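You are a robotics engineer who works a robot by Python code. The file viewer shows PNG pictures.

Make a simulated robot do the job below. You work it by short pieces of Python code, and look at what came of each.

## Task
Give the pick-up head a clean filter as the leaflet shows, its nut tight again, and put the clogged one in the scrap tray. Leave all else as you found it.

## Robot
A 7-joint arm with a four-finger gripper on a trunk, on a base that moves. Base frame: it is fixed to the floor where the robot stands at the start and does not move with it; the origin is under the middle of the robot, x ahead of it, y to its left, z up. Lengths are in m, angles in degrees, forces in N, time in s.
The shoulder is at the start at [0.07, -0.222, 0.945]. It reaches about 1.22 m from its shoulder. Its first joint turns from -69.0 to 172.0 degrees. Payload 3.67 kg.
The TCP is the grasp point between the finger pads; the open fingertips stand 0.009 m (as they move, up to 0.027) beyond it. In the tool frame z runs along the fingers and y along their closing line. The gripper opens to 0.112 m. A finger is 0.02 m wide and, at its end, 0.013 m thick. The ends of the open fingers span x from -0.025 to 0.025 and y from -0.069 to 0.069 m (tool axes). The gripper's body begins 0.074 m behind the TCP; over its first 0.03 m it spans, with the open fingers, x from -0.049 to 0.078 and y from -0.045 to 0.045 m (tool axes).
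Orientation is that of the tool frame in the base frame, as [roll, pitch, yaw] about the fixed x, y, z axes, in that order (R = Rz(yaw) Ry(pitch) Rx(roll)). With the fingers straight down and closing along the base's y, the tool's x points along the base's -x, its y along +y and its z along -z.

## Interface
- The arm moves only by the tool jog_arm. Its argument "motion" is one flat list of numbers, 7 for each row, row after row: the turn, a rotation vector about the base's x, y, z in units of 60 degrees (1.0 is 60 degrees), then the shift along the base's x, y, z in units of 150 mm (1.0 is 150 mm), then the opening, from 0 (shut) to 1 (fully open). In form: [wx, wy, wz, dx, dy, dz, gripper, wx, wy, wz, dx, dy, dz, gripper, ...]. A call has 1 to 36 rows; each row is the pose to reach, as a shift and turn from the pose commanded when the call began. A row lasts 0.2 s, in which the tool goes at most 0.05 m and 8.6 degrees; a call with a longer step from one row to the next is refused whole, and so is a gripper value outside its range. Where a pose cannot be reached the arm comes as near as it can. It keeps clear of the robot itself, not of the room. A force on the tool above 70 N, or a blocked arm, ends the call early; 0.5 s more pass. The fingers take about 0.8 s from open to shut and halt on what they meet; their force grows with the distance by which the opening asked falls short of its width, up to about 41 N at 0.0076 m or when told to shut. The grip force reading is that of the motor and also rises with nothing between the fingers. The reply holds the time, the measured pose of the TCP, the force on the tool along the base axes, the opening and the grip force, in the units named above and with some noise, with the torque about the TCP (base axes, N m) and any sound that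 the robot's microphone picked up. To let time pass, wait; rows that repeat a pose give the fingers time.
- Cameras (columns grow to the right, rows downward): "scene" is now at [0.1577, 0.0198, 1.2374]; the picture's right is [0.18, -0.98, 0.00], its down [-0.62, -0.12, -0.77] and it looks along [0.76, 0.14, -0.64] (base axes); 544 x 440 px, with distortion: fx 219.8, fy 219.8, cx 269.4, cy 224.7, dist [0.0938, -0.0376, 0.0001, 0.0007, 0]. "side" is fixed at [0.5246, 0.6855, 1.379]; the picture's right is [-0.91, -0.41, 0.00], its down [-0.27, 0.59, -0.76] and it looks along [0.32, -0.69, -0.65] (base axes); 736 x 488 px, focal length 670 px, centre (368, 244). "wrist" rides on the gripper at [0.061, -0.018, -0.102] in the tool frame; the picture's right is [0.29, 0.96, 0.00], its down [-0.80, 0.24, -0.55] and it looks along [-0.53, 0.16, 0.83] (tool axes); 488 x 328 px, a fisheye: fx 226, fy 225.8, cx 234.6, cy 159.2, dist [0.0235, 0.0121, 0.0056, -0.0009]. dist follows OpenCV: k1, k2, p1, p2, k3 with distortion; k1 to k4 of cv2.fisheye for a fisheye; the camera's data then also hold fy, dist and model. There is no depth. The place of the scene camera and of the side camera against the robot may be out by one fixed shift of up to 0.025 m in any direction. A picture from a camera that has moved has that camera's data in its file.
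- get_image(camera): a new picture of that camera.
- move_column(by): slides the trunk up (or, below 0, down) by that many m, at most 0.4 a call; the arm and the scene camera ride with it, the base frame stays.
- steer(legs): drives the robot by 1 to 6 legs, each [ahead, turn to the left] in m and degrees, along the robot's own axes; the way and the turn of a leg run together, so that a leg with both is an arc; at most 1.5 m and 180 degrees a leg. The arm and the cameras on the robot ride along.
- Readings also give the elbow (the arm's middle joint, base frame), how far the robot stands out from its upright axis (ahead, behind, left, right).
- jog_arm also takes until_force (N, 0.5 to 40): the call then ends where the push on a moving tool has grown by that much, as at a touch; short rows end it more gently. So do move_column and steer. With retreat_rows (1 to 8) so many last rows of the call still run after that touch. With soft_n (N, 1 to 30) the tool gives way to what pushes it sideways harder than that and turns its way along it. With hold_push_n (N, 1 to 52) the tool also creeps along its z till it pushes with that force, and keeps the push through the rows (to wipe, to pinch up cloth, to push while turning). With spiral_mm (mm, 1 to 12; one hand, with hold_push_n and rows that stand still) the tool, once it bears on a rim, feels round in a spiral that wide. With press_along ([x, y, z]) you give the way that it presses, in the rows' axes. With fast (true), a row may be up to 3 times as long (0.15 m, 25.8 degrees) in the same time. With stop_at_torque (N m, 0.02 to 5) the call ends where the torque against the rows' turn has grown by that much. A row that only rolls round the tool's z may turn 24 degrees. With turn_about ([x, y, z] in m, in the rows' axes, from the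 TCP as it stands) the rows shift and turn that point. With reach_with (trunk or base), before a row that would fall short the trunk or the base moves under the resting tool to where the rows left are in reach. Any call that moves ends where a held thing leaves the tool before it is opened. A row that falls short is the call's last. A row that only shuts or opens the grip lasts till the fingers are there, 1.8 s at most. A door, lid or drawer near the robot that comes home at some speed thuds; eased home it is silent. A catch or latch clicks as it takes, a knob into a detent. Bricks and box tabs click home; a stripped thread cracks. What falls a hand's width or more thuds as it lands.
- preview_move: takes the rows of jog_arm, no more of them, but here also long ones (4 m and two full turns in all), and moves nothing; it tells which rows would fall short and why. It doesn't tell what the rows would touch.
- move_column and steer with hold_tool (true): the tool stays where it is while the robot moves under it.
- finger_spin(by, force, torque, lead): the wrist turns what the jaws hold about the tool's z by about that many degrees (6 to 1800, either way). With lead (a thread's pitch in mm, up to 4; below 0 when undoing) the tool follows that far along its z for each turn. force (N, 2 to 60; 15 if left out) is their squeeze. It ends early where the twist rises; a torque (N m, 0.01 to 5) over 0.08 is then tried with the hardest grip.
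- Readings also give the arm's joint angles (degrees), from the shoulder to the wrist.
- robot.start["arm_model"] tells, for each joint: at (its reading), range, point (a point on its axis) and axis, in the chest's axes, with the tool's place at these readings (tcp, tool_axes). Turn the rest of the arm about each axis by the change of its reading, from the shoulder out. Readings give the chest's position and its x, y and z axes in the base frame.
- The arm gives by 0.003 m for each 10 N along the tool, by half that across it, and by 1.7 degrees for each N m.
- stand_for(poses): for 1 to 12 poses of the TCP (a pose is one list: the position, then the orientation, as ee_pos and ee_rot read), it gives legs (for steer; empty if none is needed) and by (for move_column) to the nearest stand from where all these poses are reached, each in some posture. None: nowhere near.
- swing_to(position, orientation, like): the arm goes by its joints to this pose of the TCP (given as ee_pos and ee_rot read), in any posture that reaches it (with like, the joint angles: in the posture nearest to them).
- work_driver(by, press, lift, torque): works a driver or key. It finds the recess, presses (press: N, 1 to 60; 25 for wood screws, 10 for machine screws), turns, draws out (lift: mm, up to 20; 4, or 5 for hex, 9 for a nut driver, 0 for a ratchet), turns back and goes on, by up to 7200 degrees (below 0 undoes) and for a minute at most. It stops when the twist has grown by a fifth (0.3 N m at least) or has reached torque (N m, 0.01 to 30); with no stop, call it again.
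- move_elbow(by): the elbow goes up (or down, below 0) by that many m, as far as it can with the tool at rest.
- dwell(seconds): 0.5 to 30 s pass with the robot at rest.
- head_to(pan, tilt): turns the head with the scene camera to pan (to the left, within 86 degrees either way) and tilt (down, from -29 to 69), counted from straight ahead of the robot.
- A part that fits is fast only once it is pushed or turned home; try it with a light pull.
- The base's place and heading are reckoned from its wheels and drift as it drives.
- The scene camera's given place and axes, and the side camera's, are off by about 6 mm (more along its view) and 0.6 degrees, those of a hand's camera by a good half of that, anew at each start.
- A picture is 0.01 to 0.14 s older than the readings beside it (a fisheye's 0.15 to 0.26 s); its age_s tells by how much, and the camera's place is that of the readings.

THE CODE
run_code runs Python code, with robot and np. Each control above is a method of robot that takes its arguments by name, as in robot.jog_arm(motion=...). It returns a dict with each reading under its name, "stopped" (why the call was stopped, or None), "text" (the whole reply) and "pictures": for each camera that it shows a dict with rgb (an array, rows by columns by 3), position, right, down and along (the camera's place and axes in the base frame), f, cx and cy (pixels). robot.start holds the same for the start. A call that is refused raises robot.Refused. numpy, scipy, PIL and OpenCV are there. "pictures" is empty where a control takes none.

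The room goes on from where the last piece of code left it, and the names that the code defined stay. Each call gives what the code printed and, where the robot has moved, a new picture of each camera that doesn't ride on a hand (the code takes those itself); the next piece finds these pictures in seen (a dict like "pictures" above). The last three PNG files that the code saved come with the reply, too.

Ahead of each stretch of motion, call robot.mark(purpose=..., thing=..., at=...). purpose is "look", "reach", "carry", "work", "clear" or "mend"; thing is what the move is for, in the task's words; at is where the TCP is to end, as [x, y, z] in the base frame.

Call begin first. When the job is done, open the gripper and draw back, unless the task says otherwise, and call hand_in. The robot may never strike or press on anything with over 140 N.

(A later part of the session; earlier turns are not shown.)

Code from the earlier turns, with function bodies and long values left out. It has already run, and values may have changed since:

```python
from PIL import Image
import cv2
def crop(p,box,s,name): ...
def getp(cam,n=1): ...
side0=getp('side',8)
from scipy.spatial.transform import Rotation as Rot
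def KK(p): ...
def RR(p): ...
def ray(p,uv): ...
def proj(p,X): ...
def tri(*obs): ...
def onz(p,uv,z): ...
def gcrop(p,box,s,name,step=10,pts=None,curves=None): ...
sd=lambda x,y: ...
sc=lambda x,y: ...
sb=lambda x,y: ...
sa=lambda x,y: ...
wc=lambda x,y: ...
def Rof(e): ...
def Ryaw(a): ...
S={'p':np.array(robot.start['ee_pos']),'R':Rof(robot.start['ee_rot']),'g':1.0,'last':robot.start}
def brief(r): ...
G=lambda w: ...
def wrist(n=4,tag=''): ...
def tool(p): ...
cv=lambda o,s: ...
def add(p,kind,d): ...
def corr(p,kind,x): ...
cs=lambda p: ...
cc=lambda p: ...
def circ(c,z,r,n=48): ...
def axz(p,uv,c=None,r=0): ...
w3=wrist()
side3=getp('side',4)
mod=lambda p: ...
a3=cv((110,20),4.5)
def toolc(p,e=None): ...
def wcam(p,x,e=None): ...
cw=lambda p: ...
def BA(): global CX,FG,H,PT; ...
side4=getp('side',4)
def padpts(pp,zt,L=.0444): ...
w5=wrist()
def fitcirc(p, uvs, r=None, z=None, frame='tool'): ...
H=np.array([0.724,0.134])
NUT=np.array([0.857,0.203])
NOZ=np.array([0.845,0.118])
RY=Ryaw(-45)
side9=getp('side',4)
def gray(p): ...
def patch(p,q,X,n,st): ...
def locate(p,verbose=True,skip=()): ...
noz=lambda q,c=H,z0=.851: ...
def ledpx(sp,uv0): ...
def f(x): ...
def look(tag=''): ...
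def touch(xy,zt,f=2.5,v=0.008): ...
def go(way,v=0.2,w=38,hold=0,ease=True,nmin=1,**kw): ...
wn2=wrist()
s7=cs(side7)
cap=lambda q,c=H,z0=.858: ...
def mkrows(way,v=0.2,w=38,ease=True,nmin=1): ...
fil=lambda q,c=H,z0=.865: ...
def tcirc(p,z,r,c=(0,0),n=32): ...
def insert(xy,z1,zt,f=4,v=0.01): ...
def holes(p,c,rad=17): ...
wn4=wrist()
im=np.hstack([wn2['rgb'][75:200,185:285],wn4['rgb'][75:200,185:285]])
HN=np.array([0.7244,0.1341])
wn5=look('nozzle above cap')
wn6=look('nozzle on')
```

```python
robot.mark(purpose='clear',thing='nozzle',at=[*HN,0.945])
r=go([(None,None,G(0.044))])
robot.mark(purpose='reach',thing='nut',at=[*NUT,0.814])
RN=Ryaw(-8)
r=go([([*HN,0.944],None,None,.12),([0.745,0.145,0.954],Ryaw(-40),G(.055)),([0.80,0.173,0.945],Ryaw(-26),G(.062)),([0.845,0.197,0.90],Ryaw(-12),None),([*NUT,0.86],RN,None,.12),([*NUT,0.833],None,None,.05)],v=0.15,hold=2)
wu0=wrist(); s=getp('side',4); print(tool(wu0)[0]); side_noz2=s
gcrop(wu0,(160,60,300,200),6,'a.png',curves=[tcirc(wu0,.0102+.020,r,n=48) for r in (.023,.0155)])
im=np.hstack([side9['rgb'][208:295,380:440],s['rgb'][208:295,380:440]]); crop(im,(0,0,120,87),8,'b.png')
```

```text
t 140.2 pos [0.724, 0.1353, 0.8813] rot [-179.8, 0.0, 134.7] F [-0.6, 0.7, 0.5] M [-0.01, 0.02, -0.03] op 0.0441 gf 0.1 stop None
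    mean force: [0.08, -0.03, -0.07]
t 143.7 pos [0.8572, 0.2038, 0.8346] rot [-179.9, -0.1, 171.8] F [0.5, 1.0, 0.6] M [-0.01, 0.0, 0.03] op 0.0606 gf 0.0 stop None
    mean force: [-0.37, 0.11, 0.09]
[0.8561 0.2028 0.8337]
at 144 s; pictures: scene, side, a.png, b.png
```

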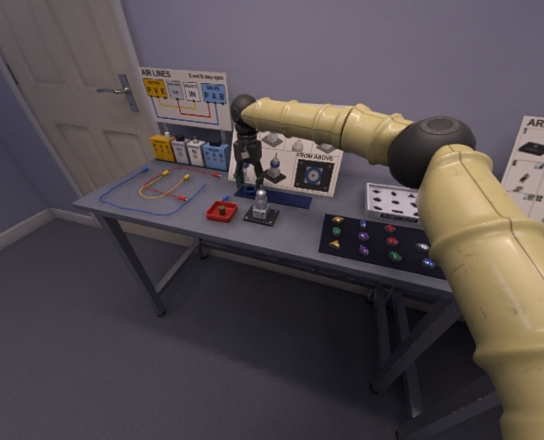

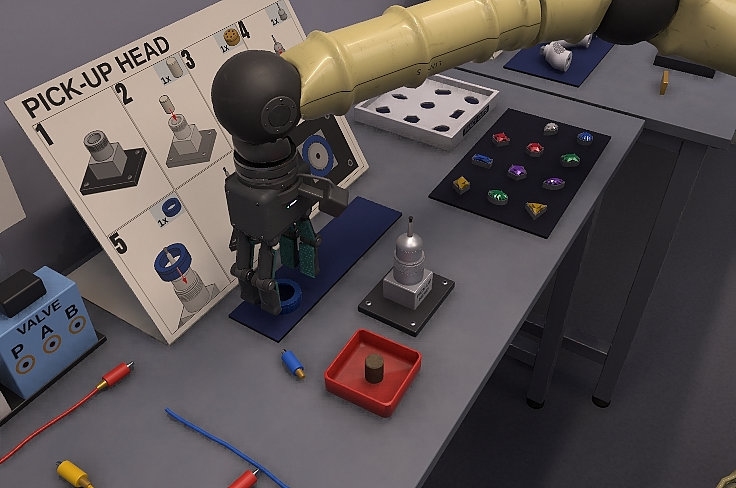

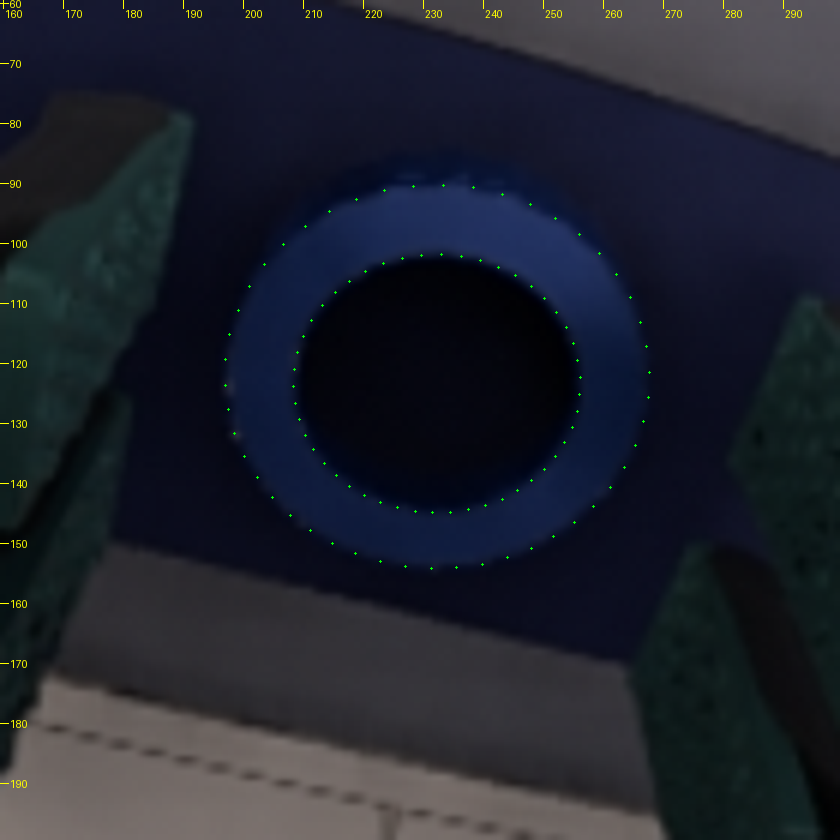

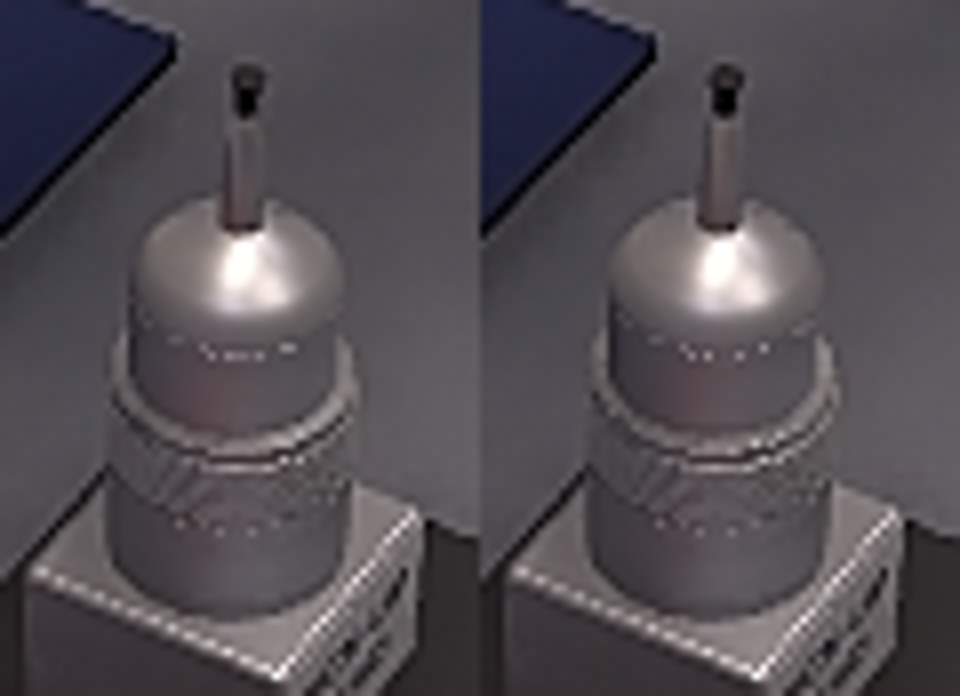

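```python
r=go([([*NUT,0.8137],None,G(.056))],v=0.035)
r=go([(None,None,G(0.039))],hold=2)
wu1=wrist()
assert 0.042<r['opening']<0.047
robot.mark(purpose='carry',thing='nut',at=[*HN,0.875])
r=go([([*NUT,0.85],None,None,.1),([0.842,0.195,0.905],Ryaw(-16),None),([0.795,0.171,0.95],Ryaw(-30),None),([0.735,0.14,0.953],Ryaw(-43),None,.12),([*HN,0.943],RY,None,.06),([*HN,0.92],None,None,.06),([*HN,0.905],None,None,.03)],v=0.15,hold=2)
wu2=look('nut over nozzle')
gcrop(wu2,(160,60,300,200),6,'a.png',curves=[tcirc(wu2,.0105,r,n=48) for r in (.023,.0155)]+noz(cw(wu2))[-1:])
gcrop(wu2['side'],(370,190,460,300),7,'b.png')
```

```text
t 144.9 pos [0.8573, 0.2037, 0.8146] rot [-179.9, -0.1, 171.8] F [-0.2, -0.3, 0.0] M [-0.03, 0.01, -0.01] op 0.0565 gf 0.0 stop None
t 146.3 pos [0.8577, 0.2035, 0.8146] rot [-179.9, -0.1, 171.9] F [-0.5, -0.4, 0.8] M [0.02, -0.01, 0.01] op 0.0442 gf 23.5 stop None
    mean force: [-0.11, -0.02, 0.54]
t 150.0 pos [0.7248, 0.1329, 0.9055] rot [-179.9, -0.1, 134.9] F [0.9, 0.0, 0.2] M [-0.01, -0.01, 0.04] op 0.0442 gf 23.5 stop None
    mean force: [-0.09, 0.07, -0.41]
hand [0.7237 0.1339 0.9049] cmd [0.7244 0.1341 0.905 ] z-axis [-0.0042 -0.0006 -1.    ] {'bFL': 0.26, 'bFR': 7.1, 'leafL': 0.29, 'matBL': 0.32, 'matBR': 0.26, 'matFL': 0.66, 'pFL': 0.08, 'pFR': 0.17, 'scrBL': 0.35, 'scrFL': 0.12, 'scrFR': 0.22}
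 reading [0.7219 0.1333 0.904 ] led resid [0.4089 0.5438]
at 150 s; pictures: scene, side, a.png, b.png
```

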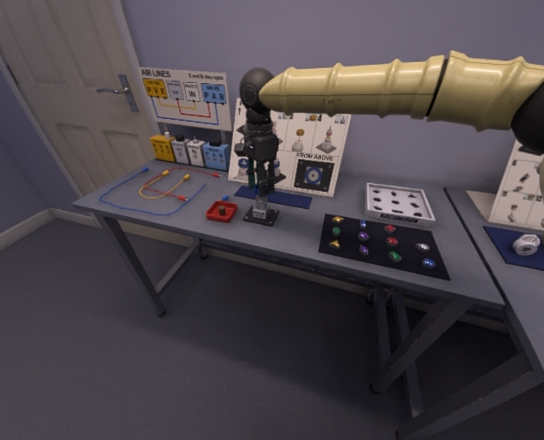

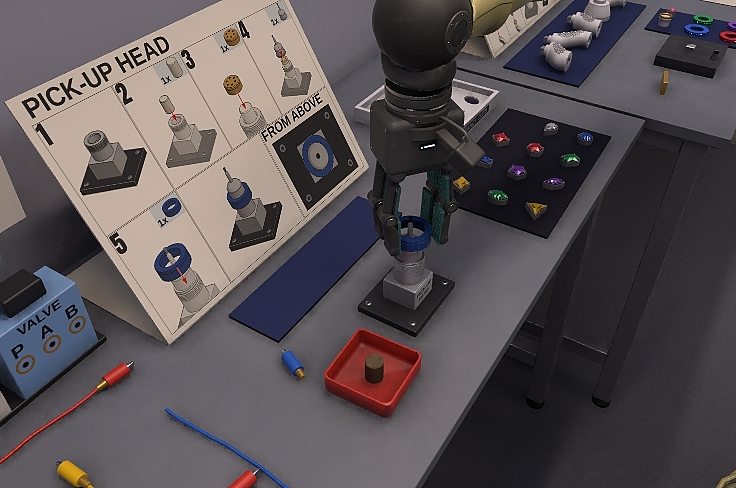

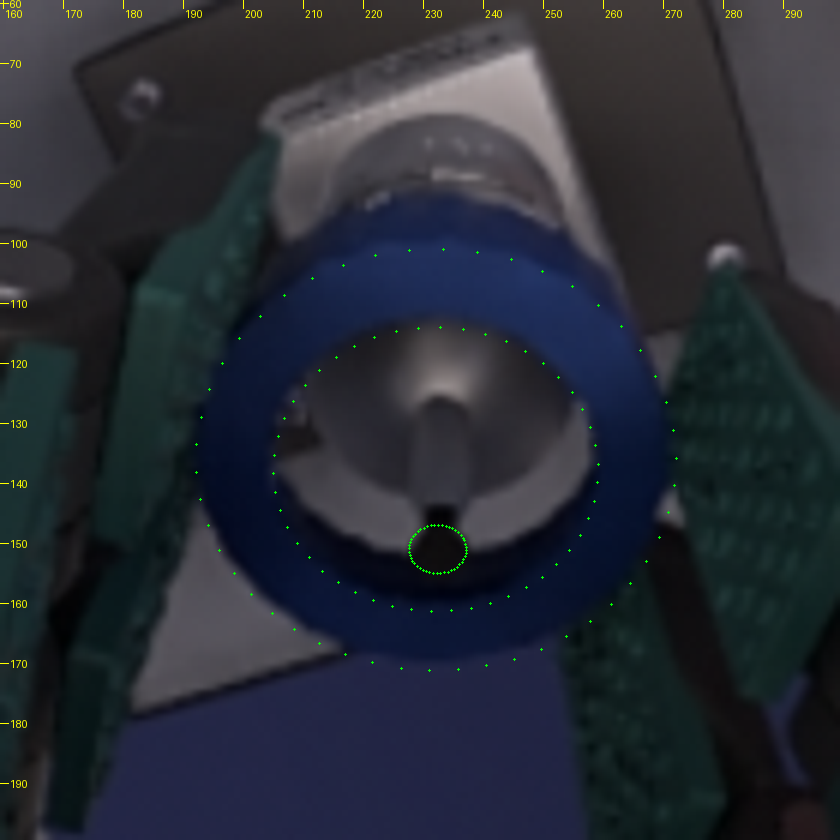

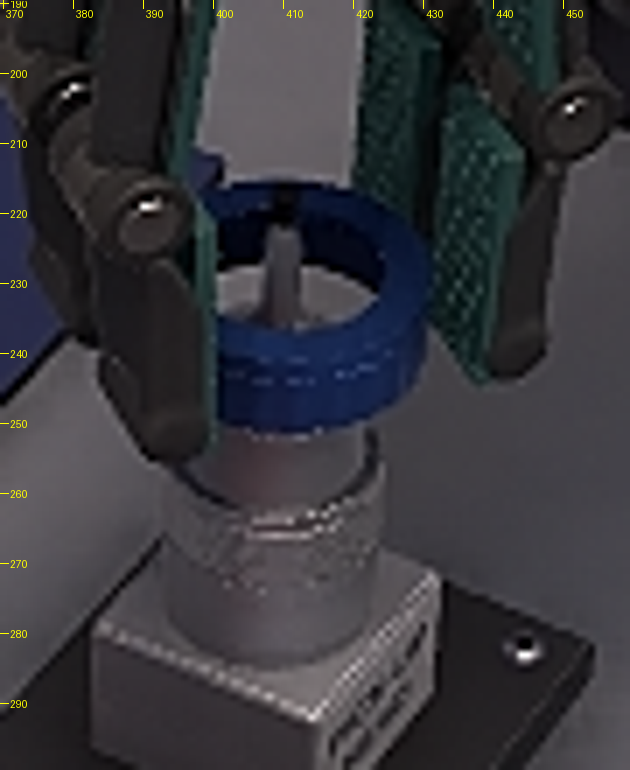

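```python
S['p']=S['p']+[-0.0003,-0.0003,0]
r=insert(HN,0.902,0.869,f=4,v=0.014)
wu3=look('nut on thread')
gcrop(wu3,(160,60,300,200),6,'a.png',curves=[tcirc(wu3,.012,r,n=48) for r in (.023,)]+noz(cw(wu3))[-1:])
im=np.hstack([side4['rgb'][208:295,378:445],wu3['side']['rgb'][208:295,378:445]]); crop(im,(0,0,134,87),8,'b.png')
```

```text
t 152.9 pos [0.7236, 0.1346, 0.8777] rot [-179.9, -0.1, 134.9] F [-0.5, 1.2, 0.2] M [-0.04, 0.0, -0.01] op 0.0442 gf 24.0 stop stopped in row 12: the force on the tool changed by as much as was asked; the commanded pose now lies on the row's line, as far along as the tool got
    stopped in row 12: the force on the tool changed by as much as was asked; the commanded pose now lies on the row's line, as far along as the tool got
hand [0.7238 0.1347 0.8774] cmd [0.7244 0.1341 0.8774] z-axis [-0.0051 -0.0027 -1.    ] {'bFL': 0.18, 'leafL': 0.52, 'matBL': 0.18, 'matFL': 0.83, 'pFL': 0.05, 'pFR': 0.36, 'scrFL': 0.19, 'scrFR': 0.11}
 reading [0.7224 0.1341 0.8781] led resid [0.5653 0.1083]
at 153 s; pictures: scene, side, a.png, b.png
```

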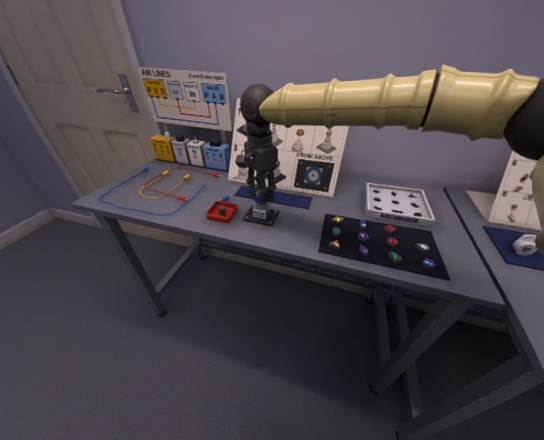

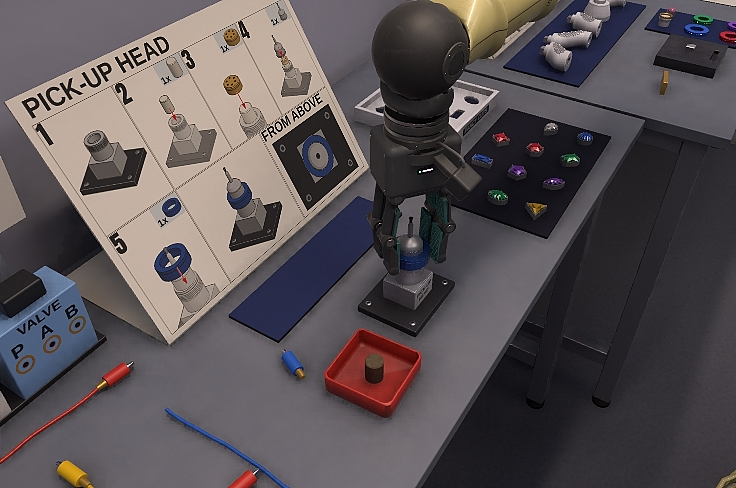

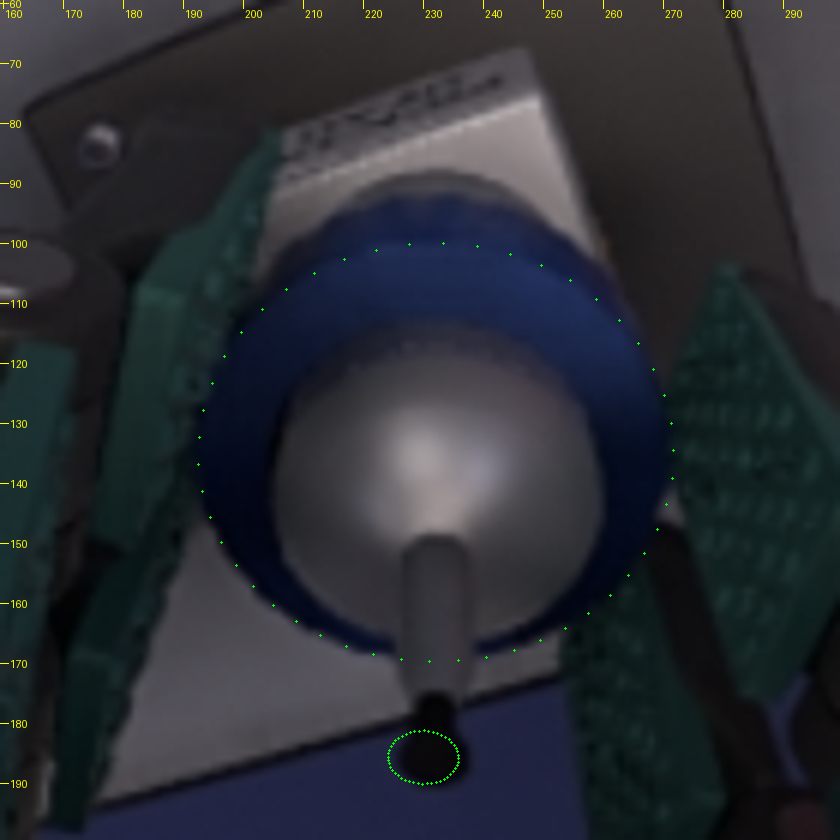

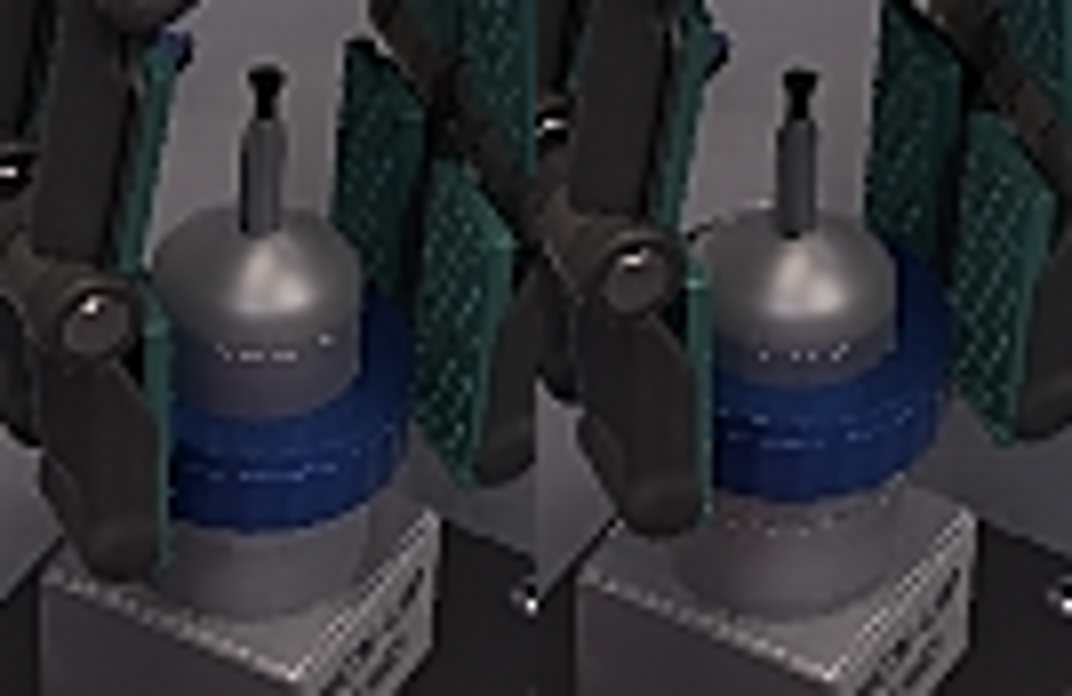

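```python
robot.mark(purpose='work',thing='nut (screw on)',at=[*HN,0.871])
r=robot.finger_spin(by=540,force=15,lead=2.0); S['last']=r; print(r['text'])
wu4=look('nut 1.5 turns')
gcrop(wu4,(160,60,300,200),5,'a.png',curves=noz(cw(wu4))[-1:])
im=np.hstack([q['rgb'][208:295,378:445] for q in (side3,wu3['side'],wu4['side'])]); crop(im,(0,0,201,87),6,'b.png')
```

```text
time_s: 171.3
ee_pos: [0.7245, 0.1361, 0.8747]
ee_rot: [179.8, 0.0, -45.7]
ft_force: [0.4, -0.9, 0.2]
mean force: [0.0, -1.61, -0.58]
moment: [0.01, 0.01, -0.01]
opening: 0.0646
gripper_force: 0.1
joint angles: [129.1, 6.5, 55.2, 89.7, 132.9, 67.8, 107.6]
elbow: [0.4875, -0.2527, 1.258]
trunk travel left (down, up): [-0.392, 0.448]
robot x, y, heading: [-0.002, 0.0035, 0.2]
stands out: [0.804, 0.28, 0.3, 0.337]
chest position: [-0.0004, -0.0003, 0.9448]
chest axes: [[1.0, 0.0003, -0.0002], [-0.0003, 1.0, 0.0001], [0.0002, -0.0001, 1.0]]
head pan, tilt: [10.5, 39.4]
fingers rolled: 540.0
strokes: 4
hand [0.7234 0.1334 0.8755] cmd [0.7244 0.1341 0.8774] z-axis [ 0.0005 -0.003  -1.    ] {'matBL': 1.08, 'matFL': 0.22, 'pBL': 0.42}
 reading [0.725  0.136  0.8753] led resid None
at 171 s; pictures: scene, side, a.png, b.png
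```

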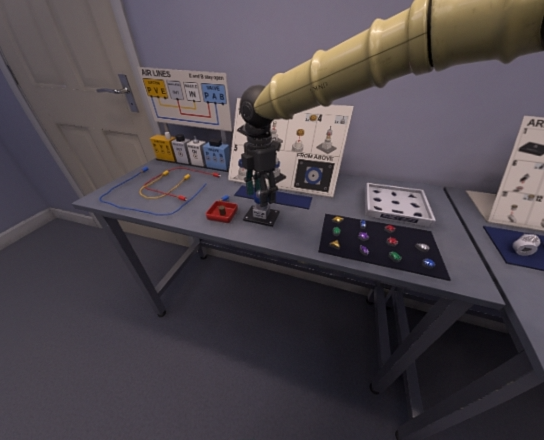

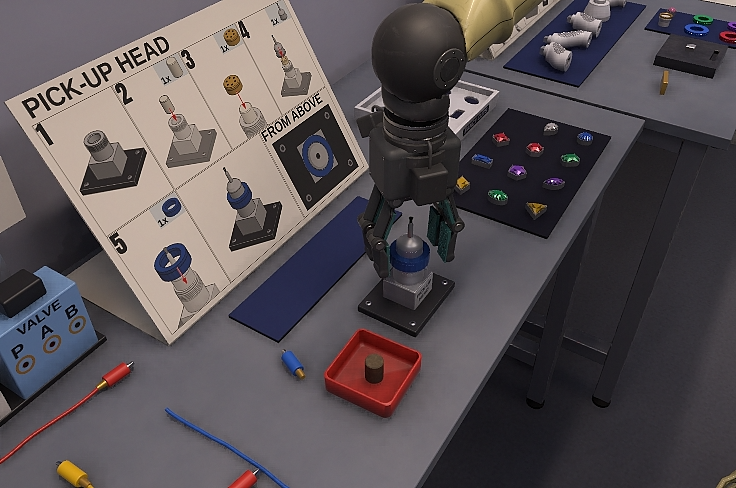

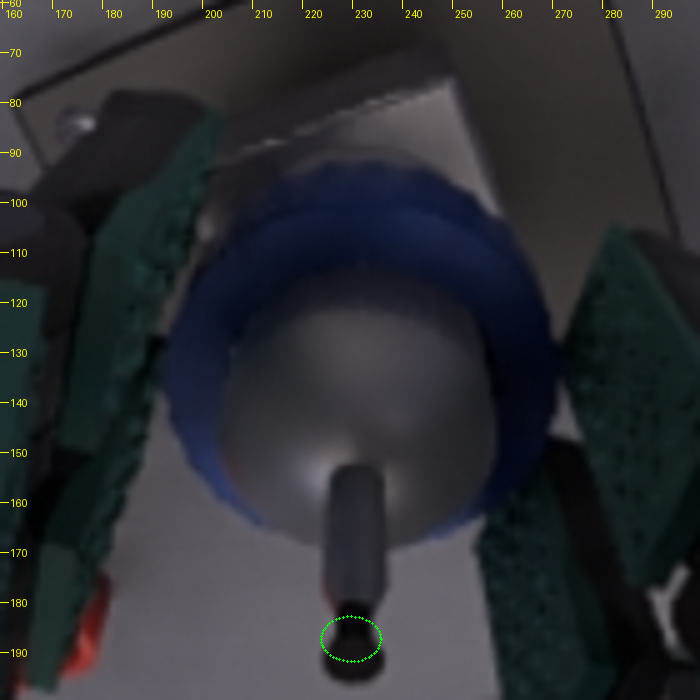

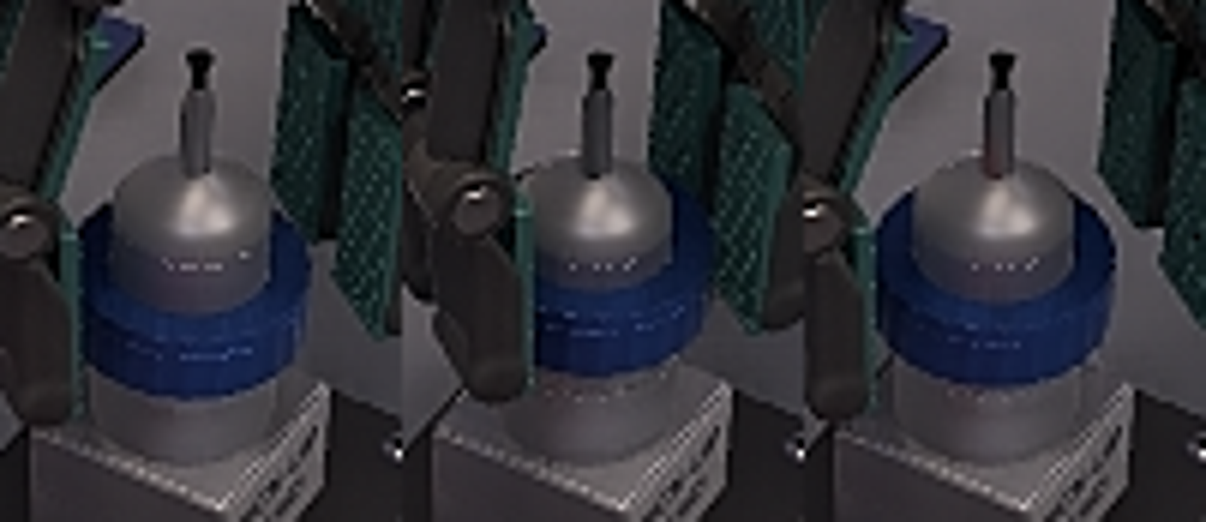

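```python
robot.mark(purpose='work',thing='nut (screw on)',at=[*HN,0.871])
r=robot.finger_spin(by=810,force=15,lead=2.0,torque=0.5); S['last']=r; print(r['text'])
wu5=look('nut seated')
gcrop(wu5,(130,40,330,220),4.5,'a.png')
im=np.hstack([q['rgb'][208:295,378:445] for q in (side3,wu4['side'],wu5['side'])]); crop(im,(0,0,201,87),6,'b.png')
```

```text
time_s: 198.9
ee_pos: [0.7236, 0.1343, 0.8719]
ee_rot: [-179.8, 0.3, 6.3]
ft_force: [-0.7, 0.5, 0.6]
mean force: [-0.57, 0.25, 0.3]
moment: [0.0, -0.01, 0.05]
opening: 0.0658
gripper_force: 0.0
joint angles: [121.2, 11.0, 65.7, 89.8, 122.3, 75.0, 61.4]
elbow: [0.5216, -0.2904, 1.2002]
trunk travel left (down, up): [-0.393, 0.447]
robot x, y, heading: [-0.002, 0.0034, 0.2]
stands out: [0.81, 0.28, 0.3, 0.374]
chest position: [-0.0004, -0.0003, 0.9447]
chest axes: [[1.0, -0.0001, -0.0002], [0.0001, 1.0, 0.0002], [0.0002, -0.0002, 1.0]]
head pan, tilt: [10.5, 39.4]
fingers rolled: 545.0
strokes: 5
stopped: the twist at the wrist rose to the torque asked for
hand [0.7222 0.135  0.8726] cmd [0.7244 0.1341 0.8774] z-axis [-0.005   0.0053 -1.    ] {'bFR': 2.48, 'leafR': 0.69, 'matBR': 1.09, 'matFR': 0.17, 'pBR': 1.43}
 reading [0.7239 0.1357 0.8726] led resid None
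at 199 s; pictures: scene, side, a.png, b.png
```

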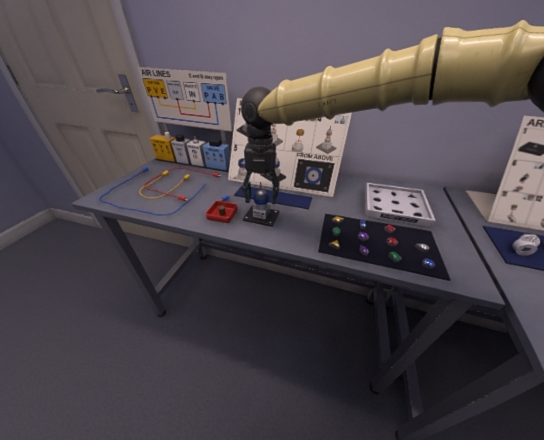

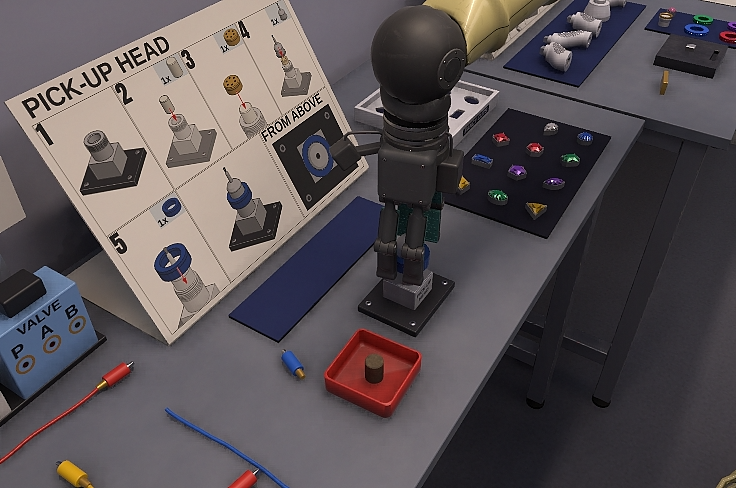

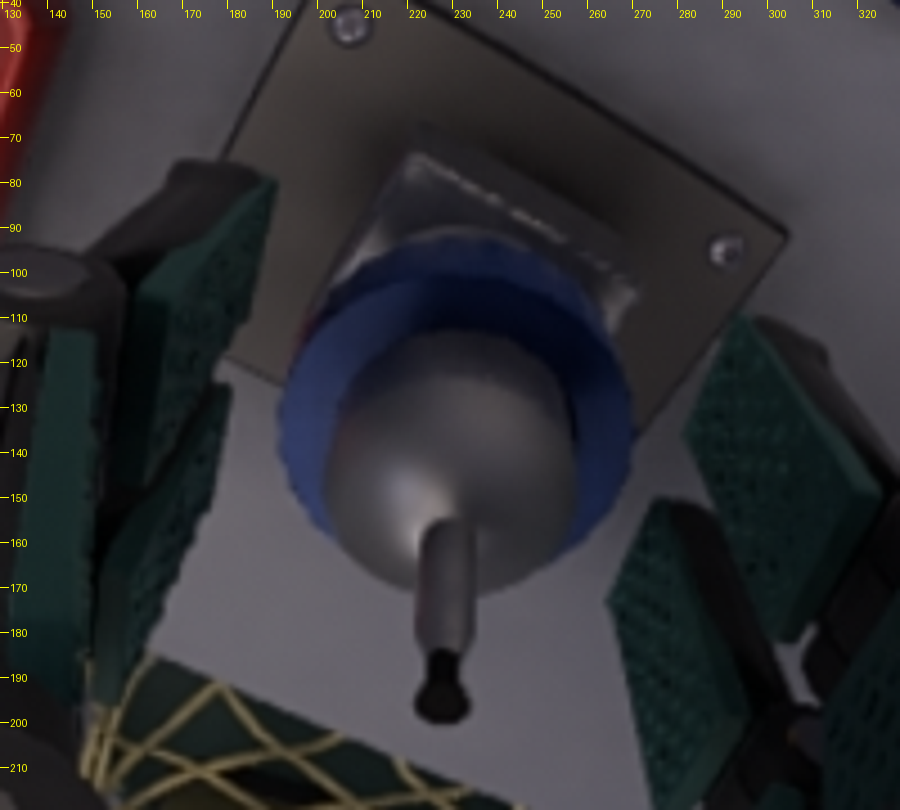

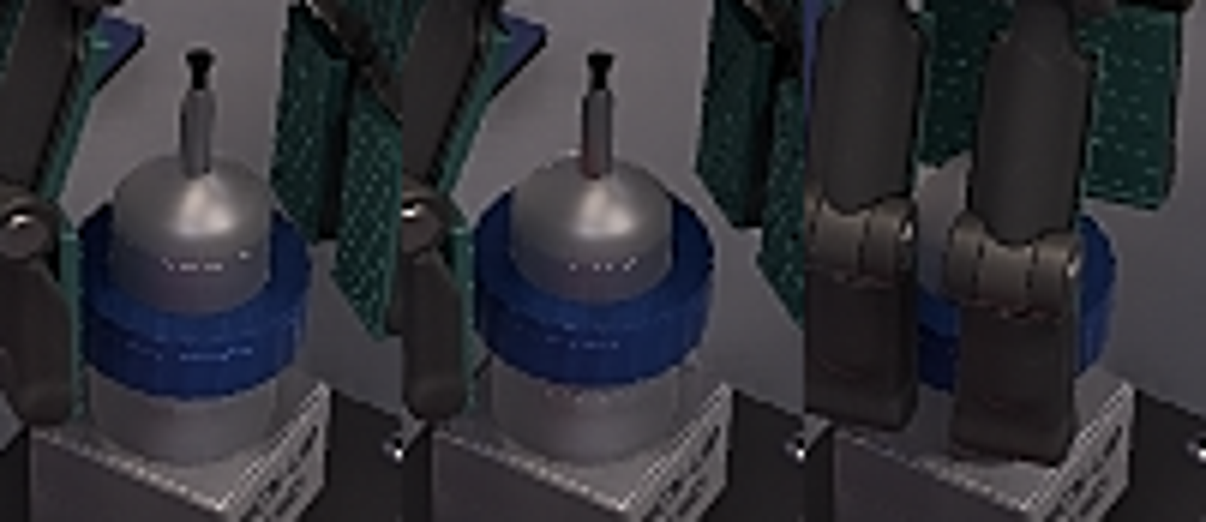

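```python
def ring(p,q,c,z,rs,n=720):
    out=[]
    for r_ in rs:
        uv=proj(q,circ(c,z,r_,n)).astype(np.float32); out.append(cv2.remap(p['rgb'],uv[None,:,0],uv[None,:,1],cv2.INTER_CUBIC)[0])
    return np.array(out)
ims=[]
for p,tipuv in ((w3,a3(556,775)),(w5,a3(548,775)),(wu5,cv((130,40),4.5)(442,703))):
    q=cw(p); c=onz(q,tipuv,.907); z=.8583+(.002 if p is w5 else 0)
    im=ring(p,q,c,z,np.linspace(.019,.030,56)); ims.append(np.clip(im*2.,0,255))
    b=im[12:28].astype(float); sig=(b[...,2]-b[...,0]).mean(0); sig=sig/cv2.blur(np.tile(sig,3)[None],(61,1))[0,720:1440]-1
    Fq=np.fft.rfft(np.clip(sig,-.3,.3)); ks=np.argsort(-np.abs(Fq[14:45]))[:3]+14
    print(c,[(int(k),round(abs(Fq[k]),1),round(-np.degrees(np.angle(Fq[k]))/k,1)) for k in ks])
crop(np.vstack(ims),(0,0,720,168),2,'a.png')
```

```text
[0.7238 0.1343 0.907 ] [(16, np.float64(19.4), np.float64(5.8)), (24, np.float64(18.5), np.float64(-6.6)), (17, np.float64(17.8), np.float64(5.5))]
[0.7239 0.1342 0.907 ] [(14, np.float64(18.9), np.float64(9.9)), (15, np.float64(14.9), np.float64(8.4)), (24, np.float64(14.1), np.float64(-6.8))]
[0.7201 0.1356 0.907 ] [(22, np.float64(17.7), np.float64(2.2)), (25, np.float64(14.4), np.float64(-4.1)), (26, np.float64(13.0), np.float64(4.1))]
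at 199 s; pictures: a.png
```

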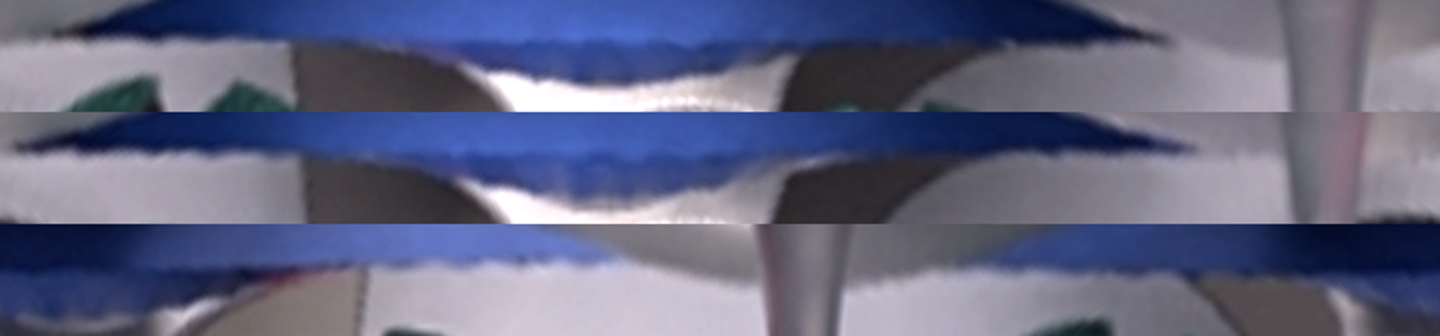

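```python
wu5.pop('e',None)
def phase(p,z,arcs,tipuv):
    q=cw(p); c=onz(q,tipuv,.907); rs=np.linspace(.0205,.0255,51); im=ring(p,q,c,z,rs).astype(float)[...,0]
    g=np.clip(np.gradient(im,axis=0),0,None)**2; e=(g*rs[:,None]).sum(0)/(g.sum(0)+1e-9); a=np.arange(720)*.5; out=[]
    for lo,hi in arcs:
        m=(a>=lo)&(a<=hi); t=np.radians(a[m]); u=t-t.mean()
        x=np.linalg.lstsq(np.c_[np.cos(24*t),np.sin(24*t),u**0,u,u*u],e[m],rcond=None)[0]; out.append((round(float(np.hypot(*x[:2]))*1e3,2),round(float(np.degrees(np.arctan2(x[1],x[0]))/24),1)))
    print(c,out)
phase(w3,.8583,[(25,68),(245,285)],a3(556,775))
phase(w5,.8603,[(15,70),(250,290)],a3(548,775))
phase(wu5,.8583,[(95,150),(240,290)],cv((130,40),4.5)(442,703))
```

```text
[0.7238 0.1343 0.907 ] [(0.13, 7.0), (0.08, 5.6)]
[0.7239 0.1342 0.907 ] [(0.17, -6.6), (0.15, 7.2)]
[0.7219 0.1363 0.907 ] [(0.25, -4.2), (0.16, -2.2)]
at 199 s; pictures: none, as the robot has not moved
```

```python
S['p']=np.array([0.7252,0.1337,0.8722]); S['R']=Rof([180,0,6.3]); S['g']=G(0.0658)
robot.mark(purpose='work',thing='nut (tighten)',at=[*H,0.870])
r=go([([*H,0.870],None,G(.034))],nmin=3,hold=3)
print(r['moment'])
wu6=wrist()
R0=S['R']
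r=go([(None,Rot.from_euler('z',-12,degrees=True)*R0,None)],w=5,ease=False,stop_at_torque=0.8)
wu7=wrist()
im=np.hstack([q['rgb'][70:210,170:295] for q in (wu6,wu7)]); crop(im,(0,0,250,140),4.5,'a.png')
```

```text
t 200.7 pos [0.7231, 0.1345, 0.8717] rot [-179.7, 0.2, 6.6] F [3.1, -1.6, 4.6] M [-0.01, -0.05, 0.05] op 0.0448 gf 38.1 stop None
    mean force: [3.03, -1.3, 4.71]
[-0.01, -0.05, 0.05]
t 202.0 pos [0.7232, 0.1346, 0.8716] rot [-179.8, 0.2, 4.7] F [-0.2, 0.6, 1.6] M [0.03, 0.0, -0.02] op 0.0448 gf 37.6 stop stopped in row 5: the torque grew by the amount asked; the commanded pose is now the measured one
    stopped in row 5: the torque grew by the amount asked; the commanded pose is now the measured one
at 202 s; pictures: scene, side, a.png
```

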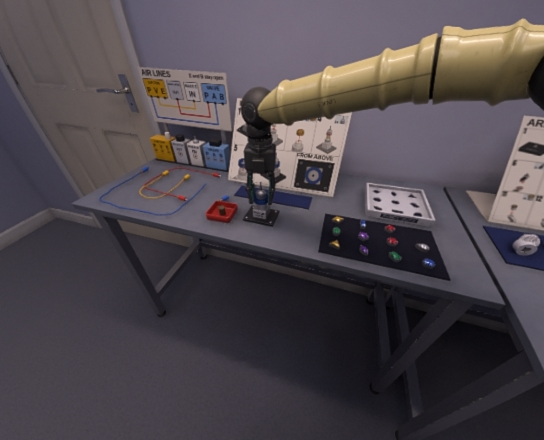

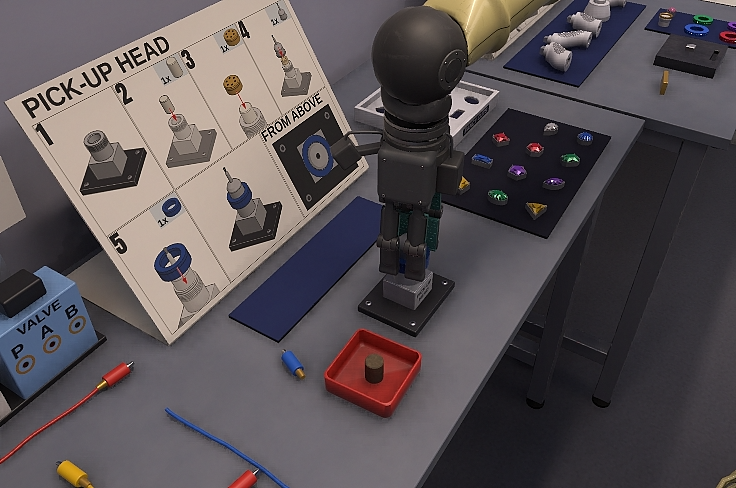

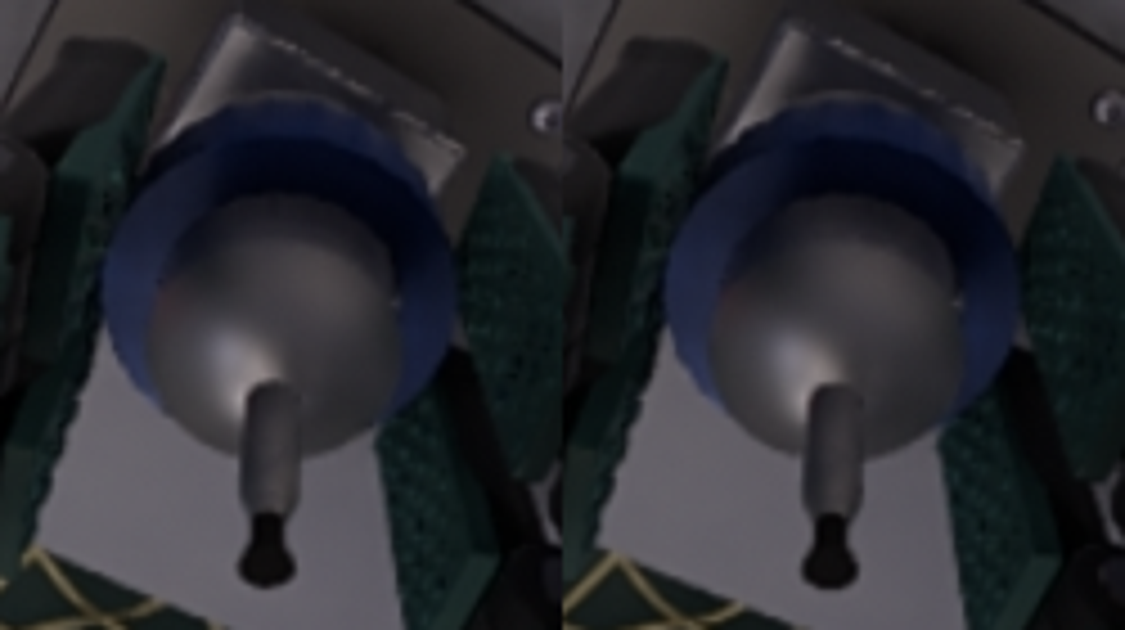

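```python
S['p']=np.array([0.724,0.134,0.8712]); S['R']=Rof([180,0,4.7])
robot.mark(purpose='clear',thing='pick-up head',at=[0.62,0.10,1.0])
r=go([(None,None,G(0.072))])
r=go([([*H,0.945],None,G(.09),.12),([0.70,0.127,0.98],None,1.0),([0.62,0.10,1.0],None,1.0)],v=0.16,hold=1)
sE=getp('side',8); scE=getp('scene',4)
im=np.hstack([q['rgb'][205:345,350:465] for q in (side0,sE)]); crop(im,(0,0,230,140),5.5,'a.png')
d=np.abs(sE['rgb'].astype(int)-side0['rgb']).max(2); Image.fromarray(np.clip(d*3,0,255).astype(np.uint8)).save('b.png')
```

```text
t 203.0 pos [0.7236, 0.1342, 0.8717] rot [-179.8, 0.3, 4.7] F [0.5, -0.1, -0.5] M [-0.03, -0.01, -0.01] op 0.0717 gf 0.1 stop None
    mean force: [-0.36, -0.02, 0.31]
t 205.6 pos [0.6206, 0.0998, 1.001] rot [-179.5, 0.2, 5.0] F [0.5, -0.5, -0.5] M [-0.01, -0.01, 0.0] op 0.1115 gf 0.1 stop None
at 206 s; pictures: scene, side, a.png, b.png
```

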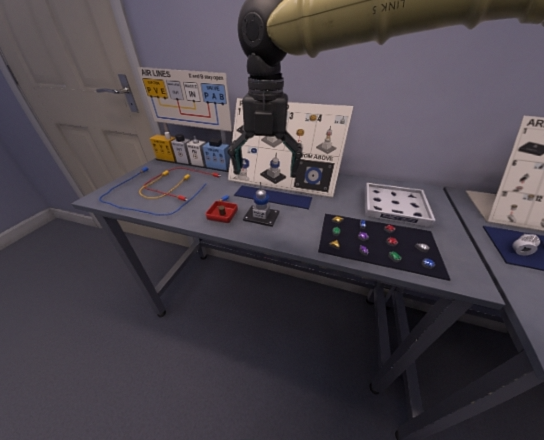

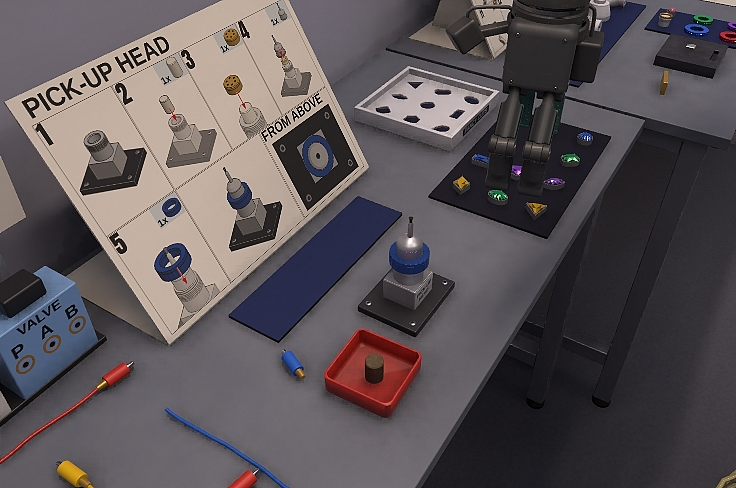

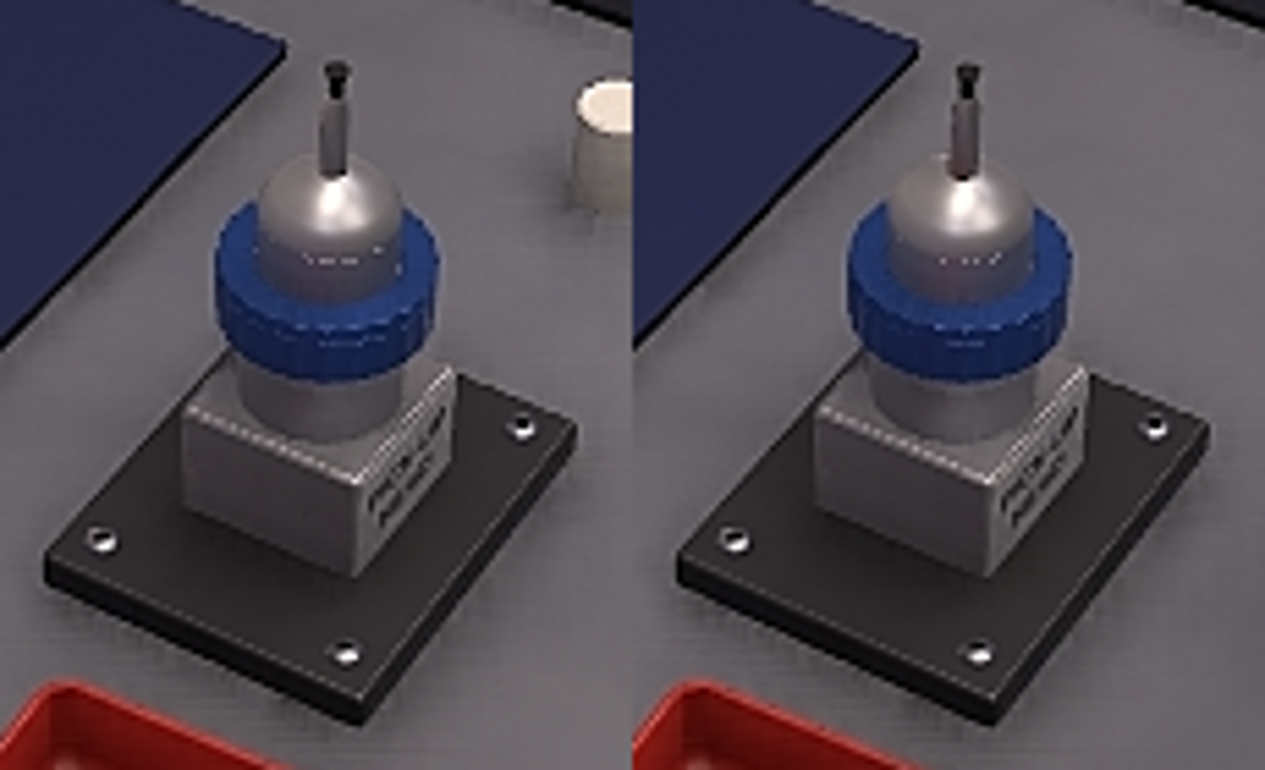

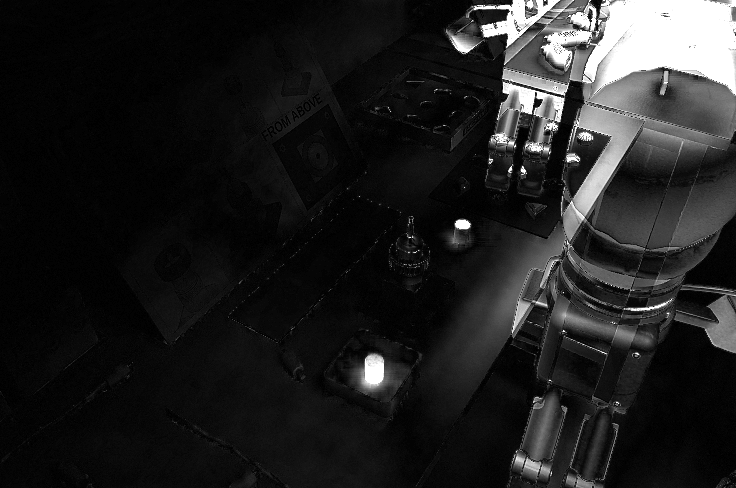

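Request:
hand_in()

```text
Handed in.
```

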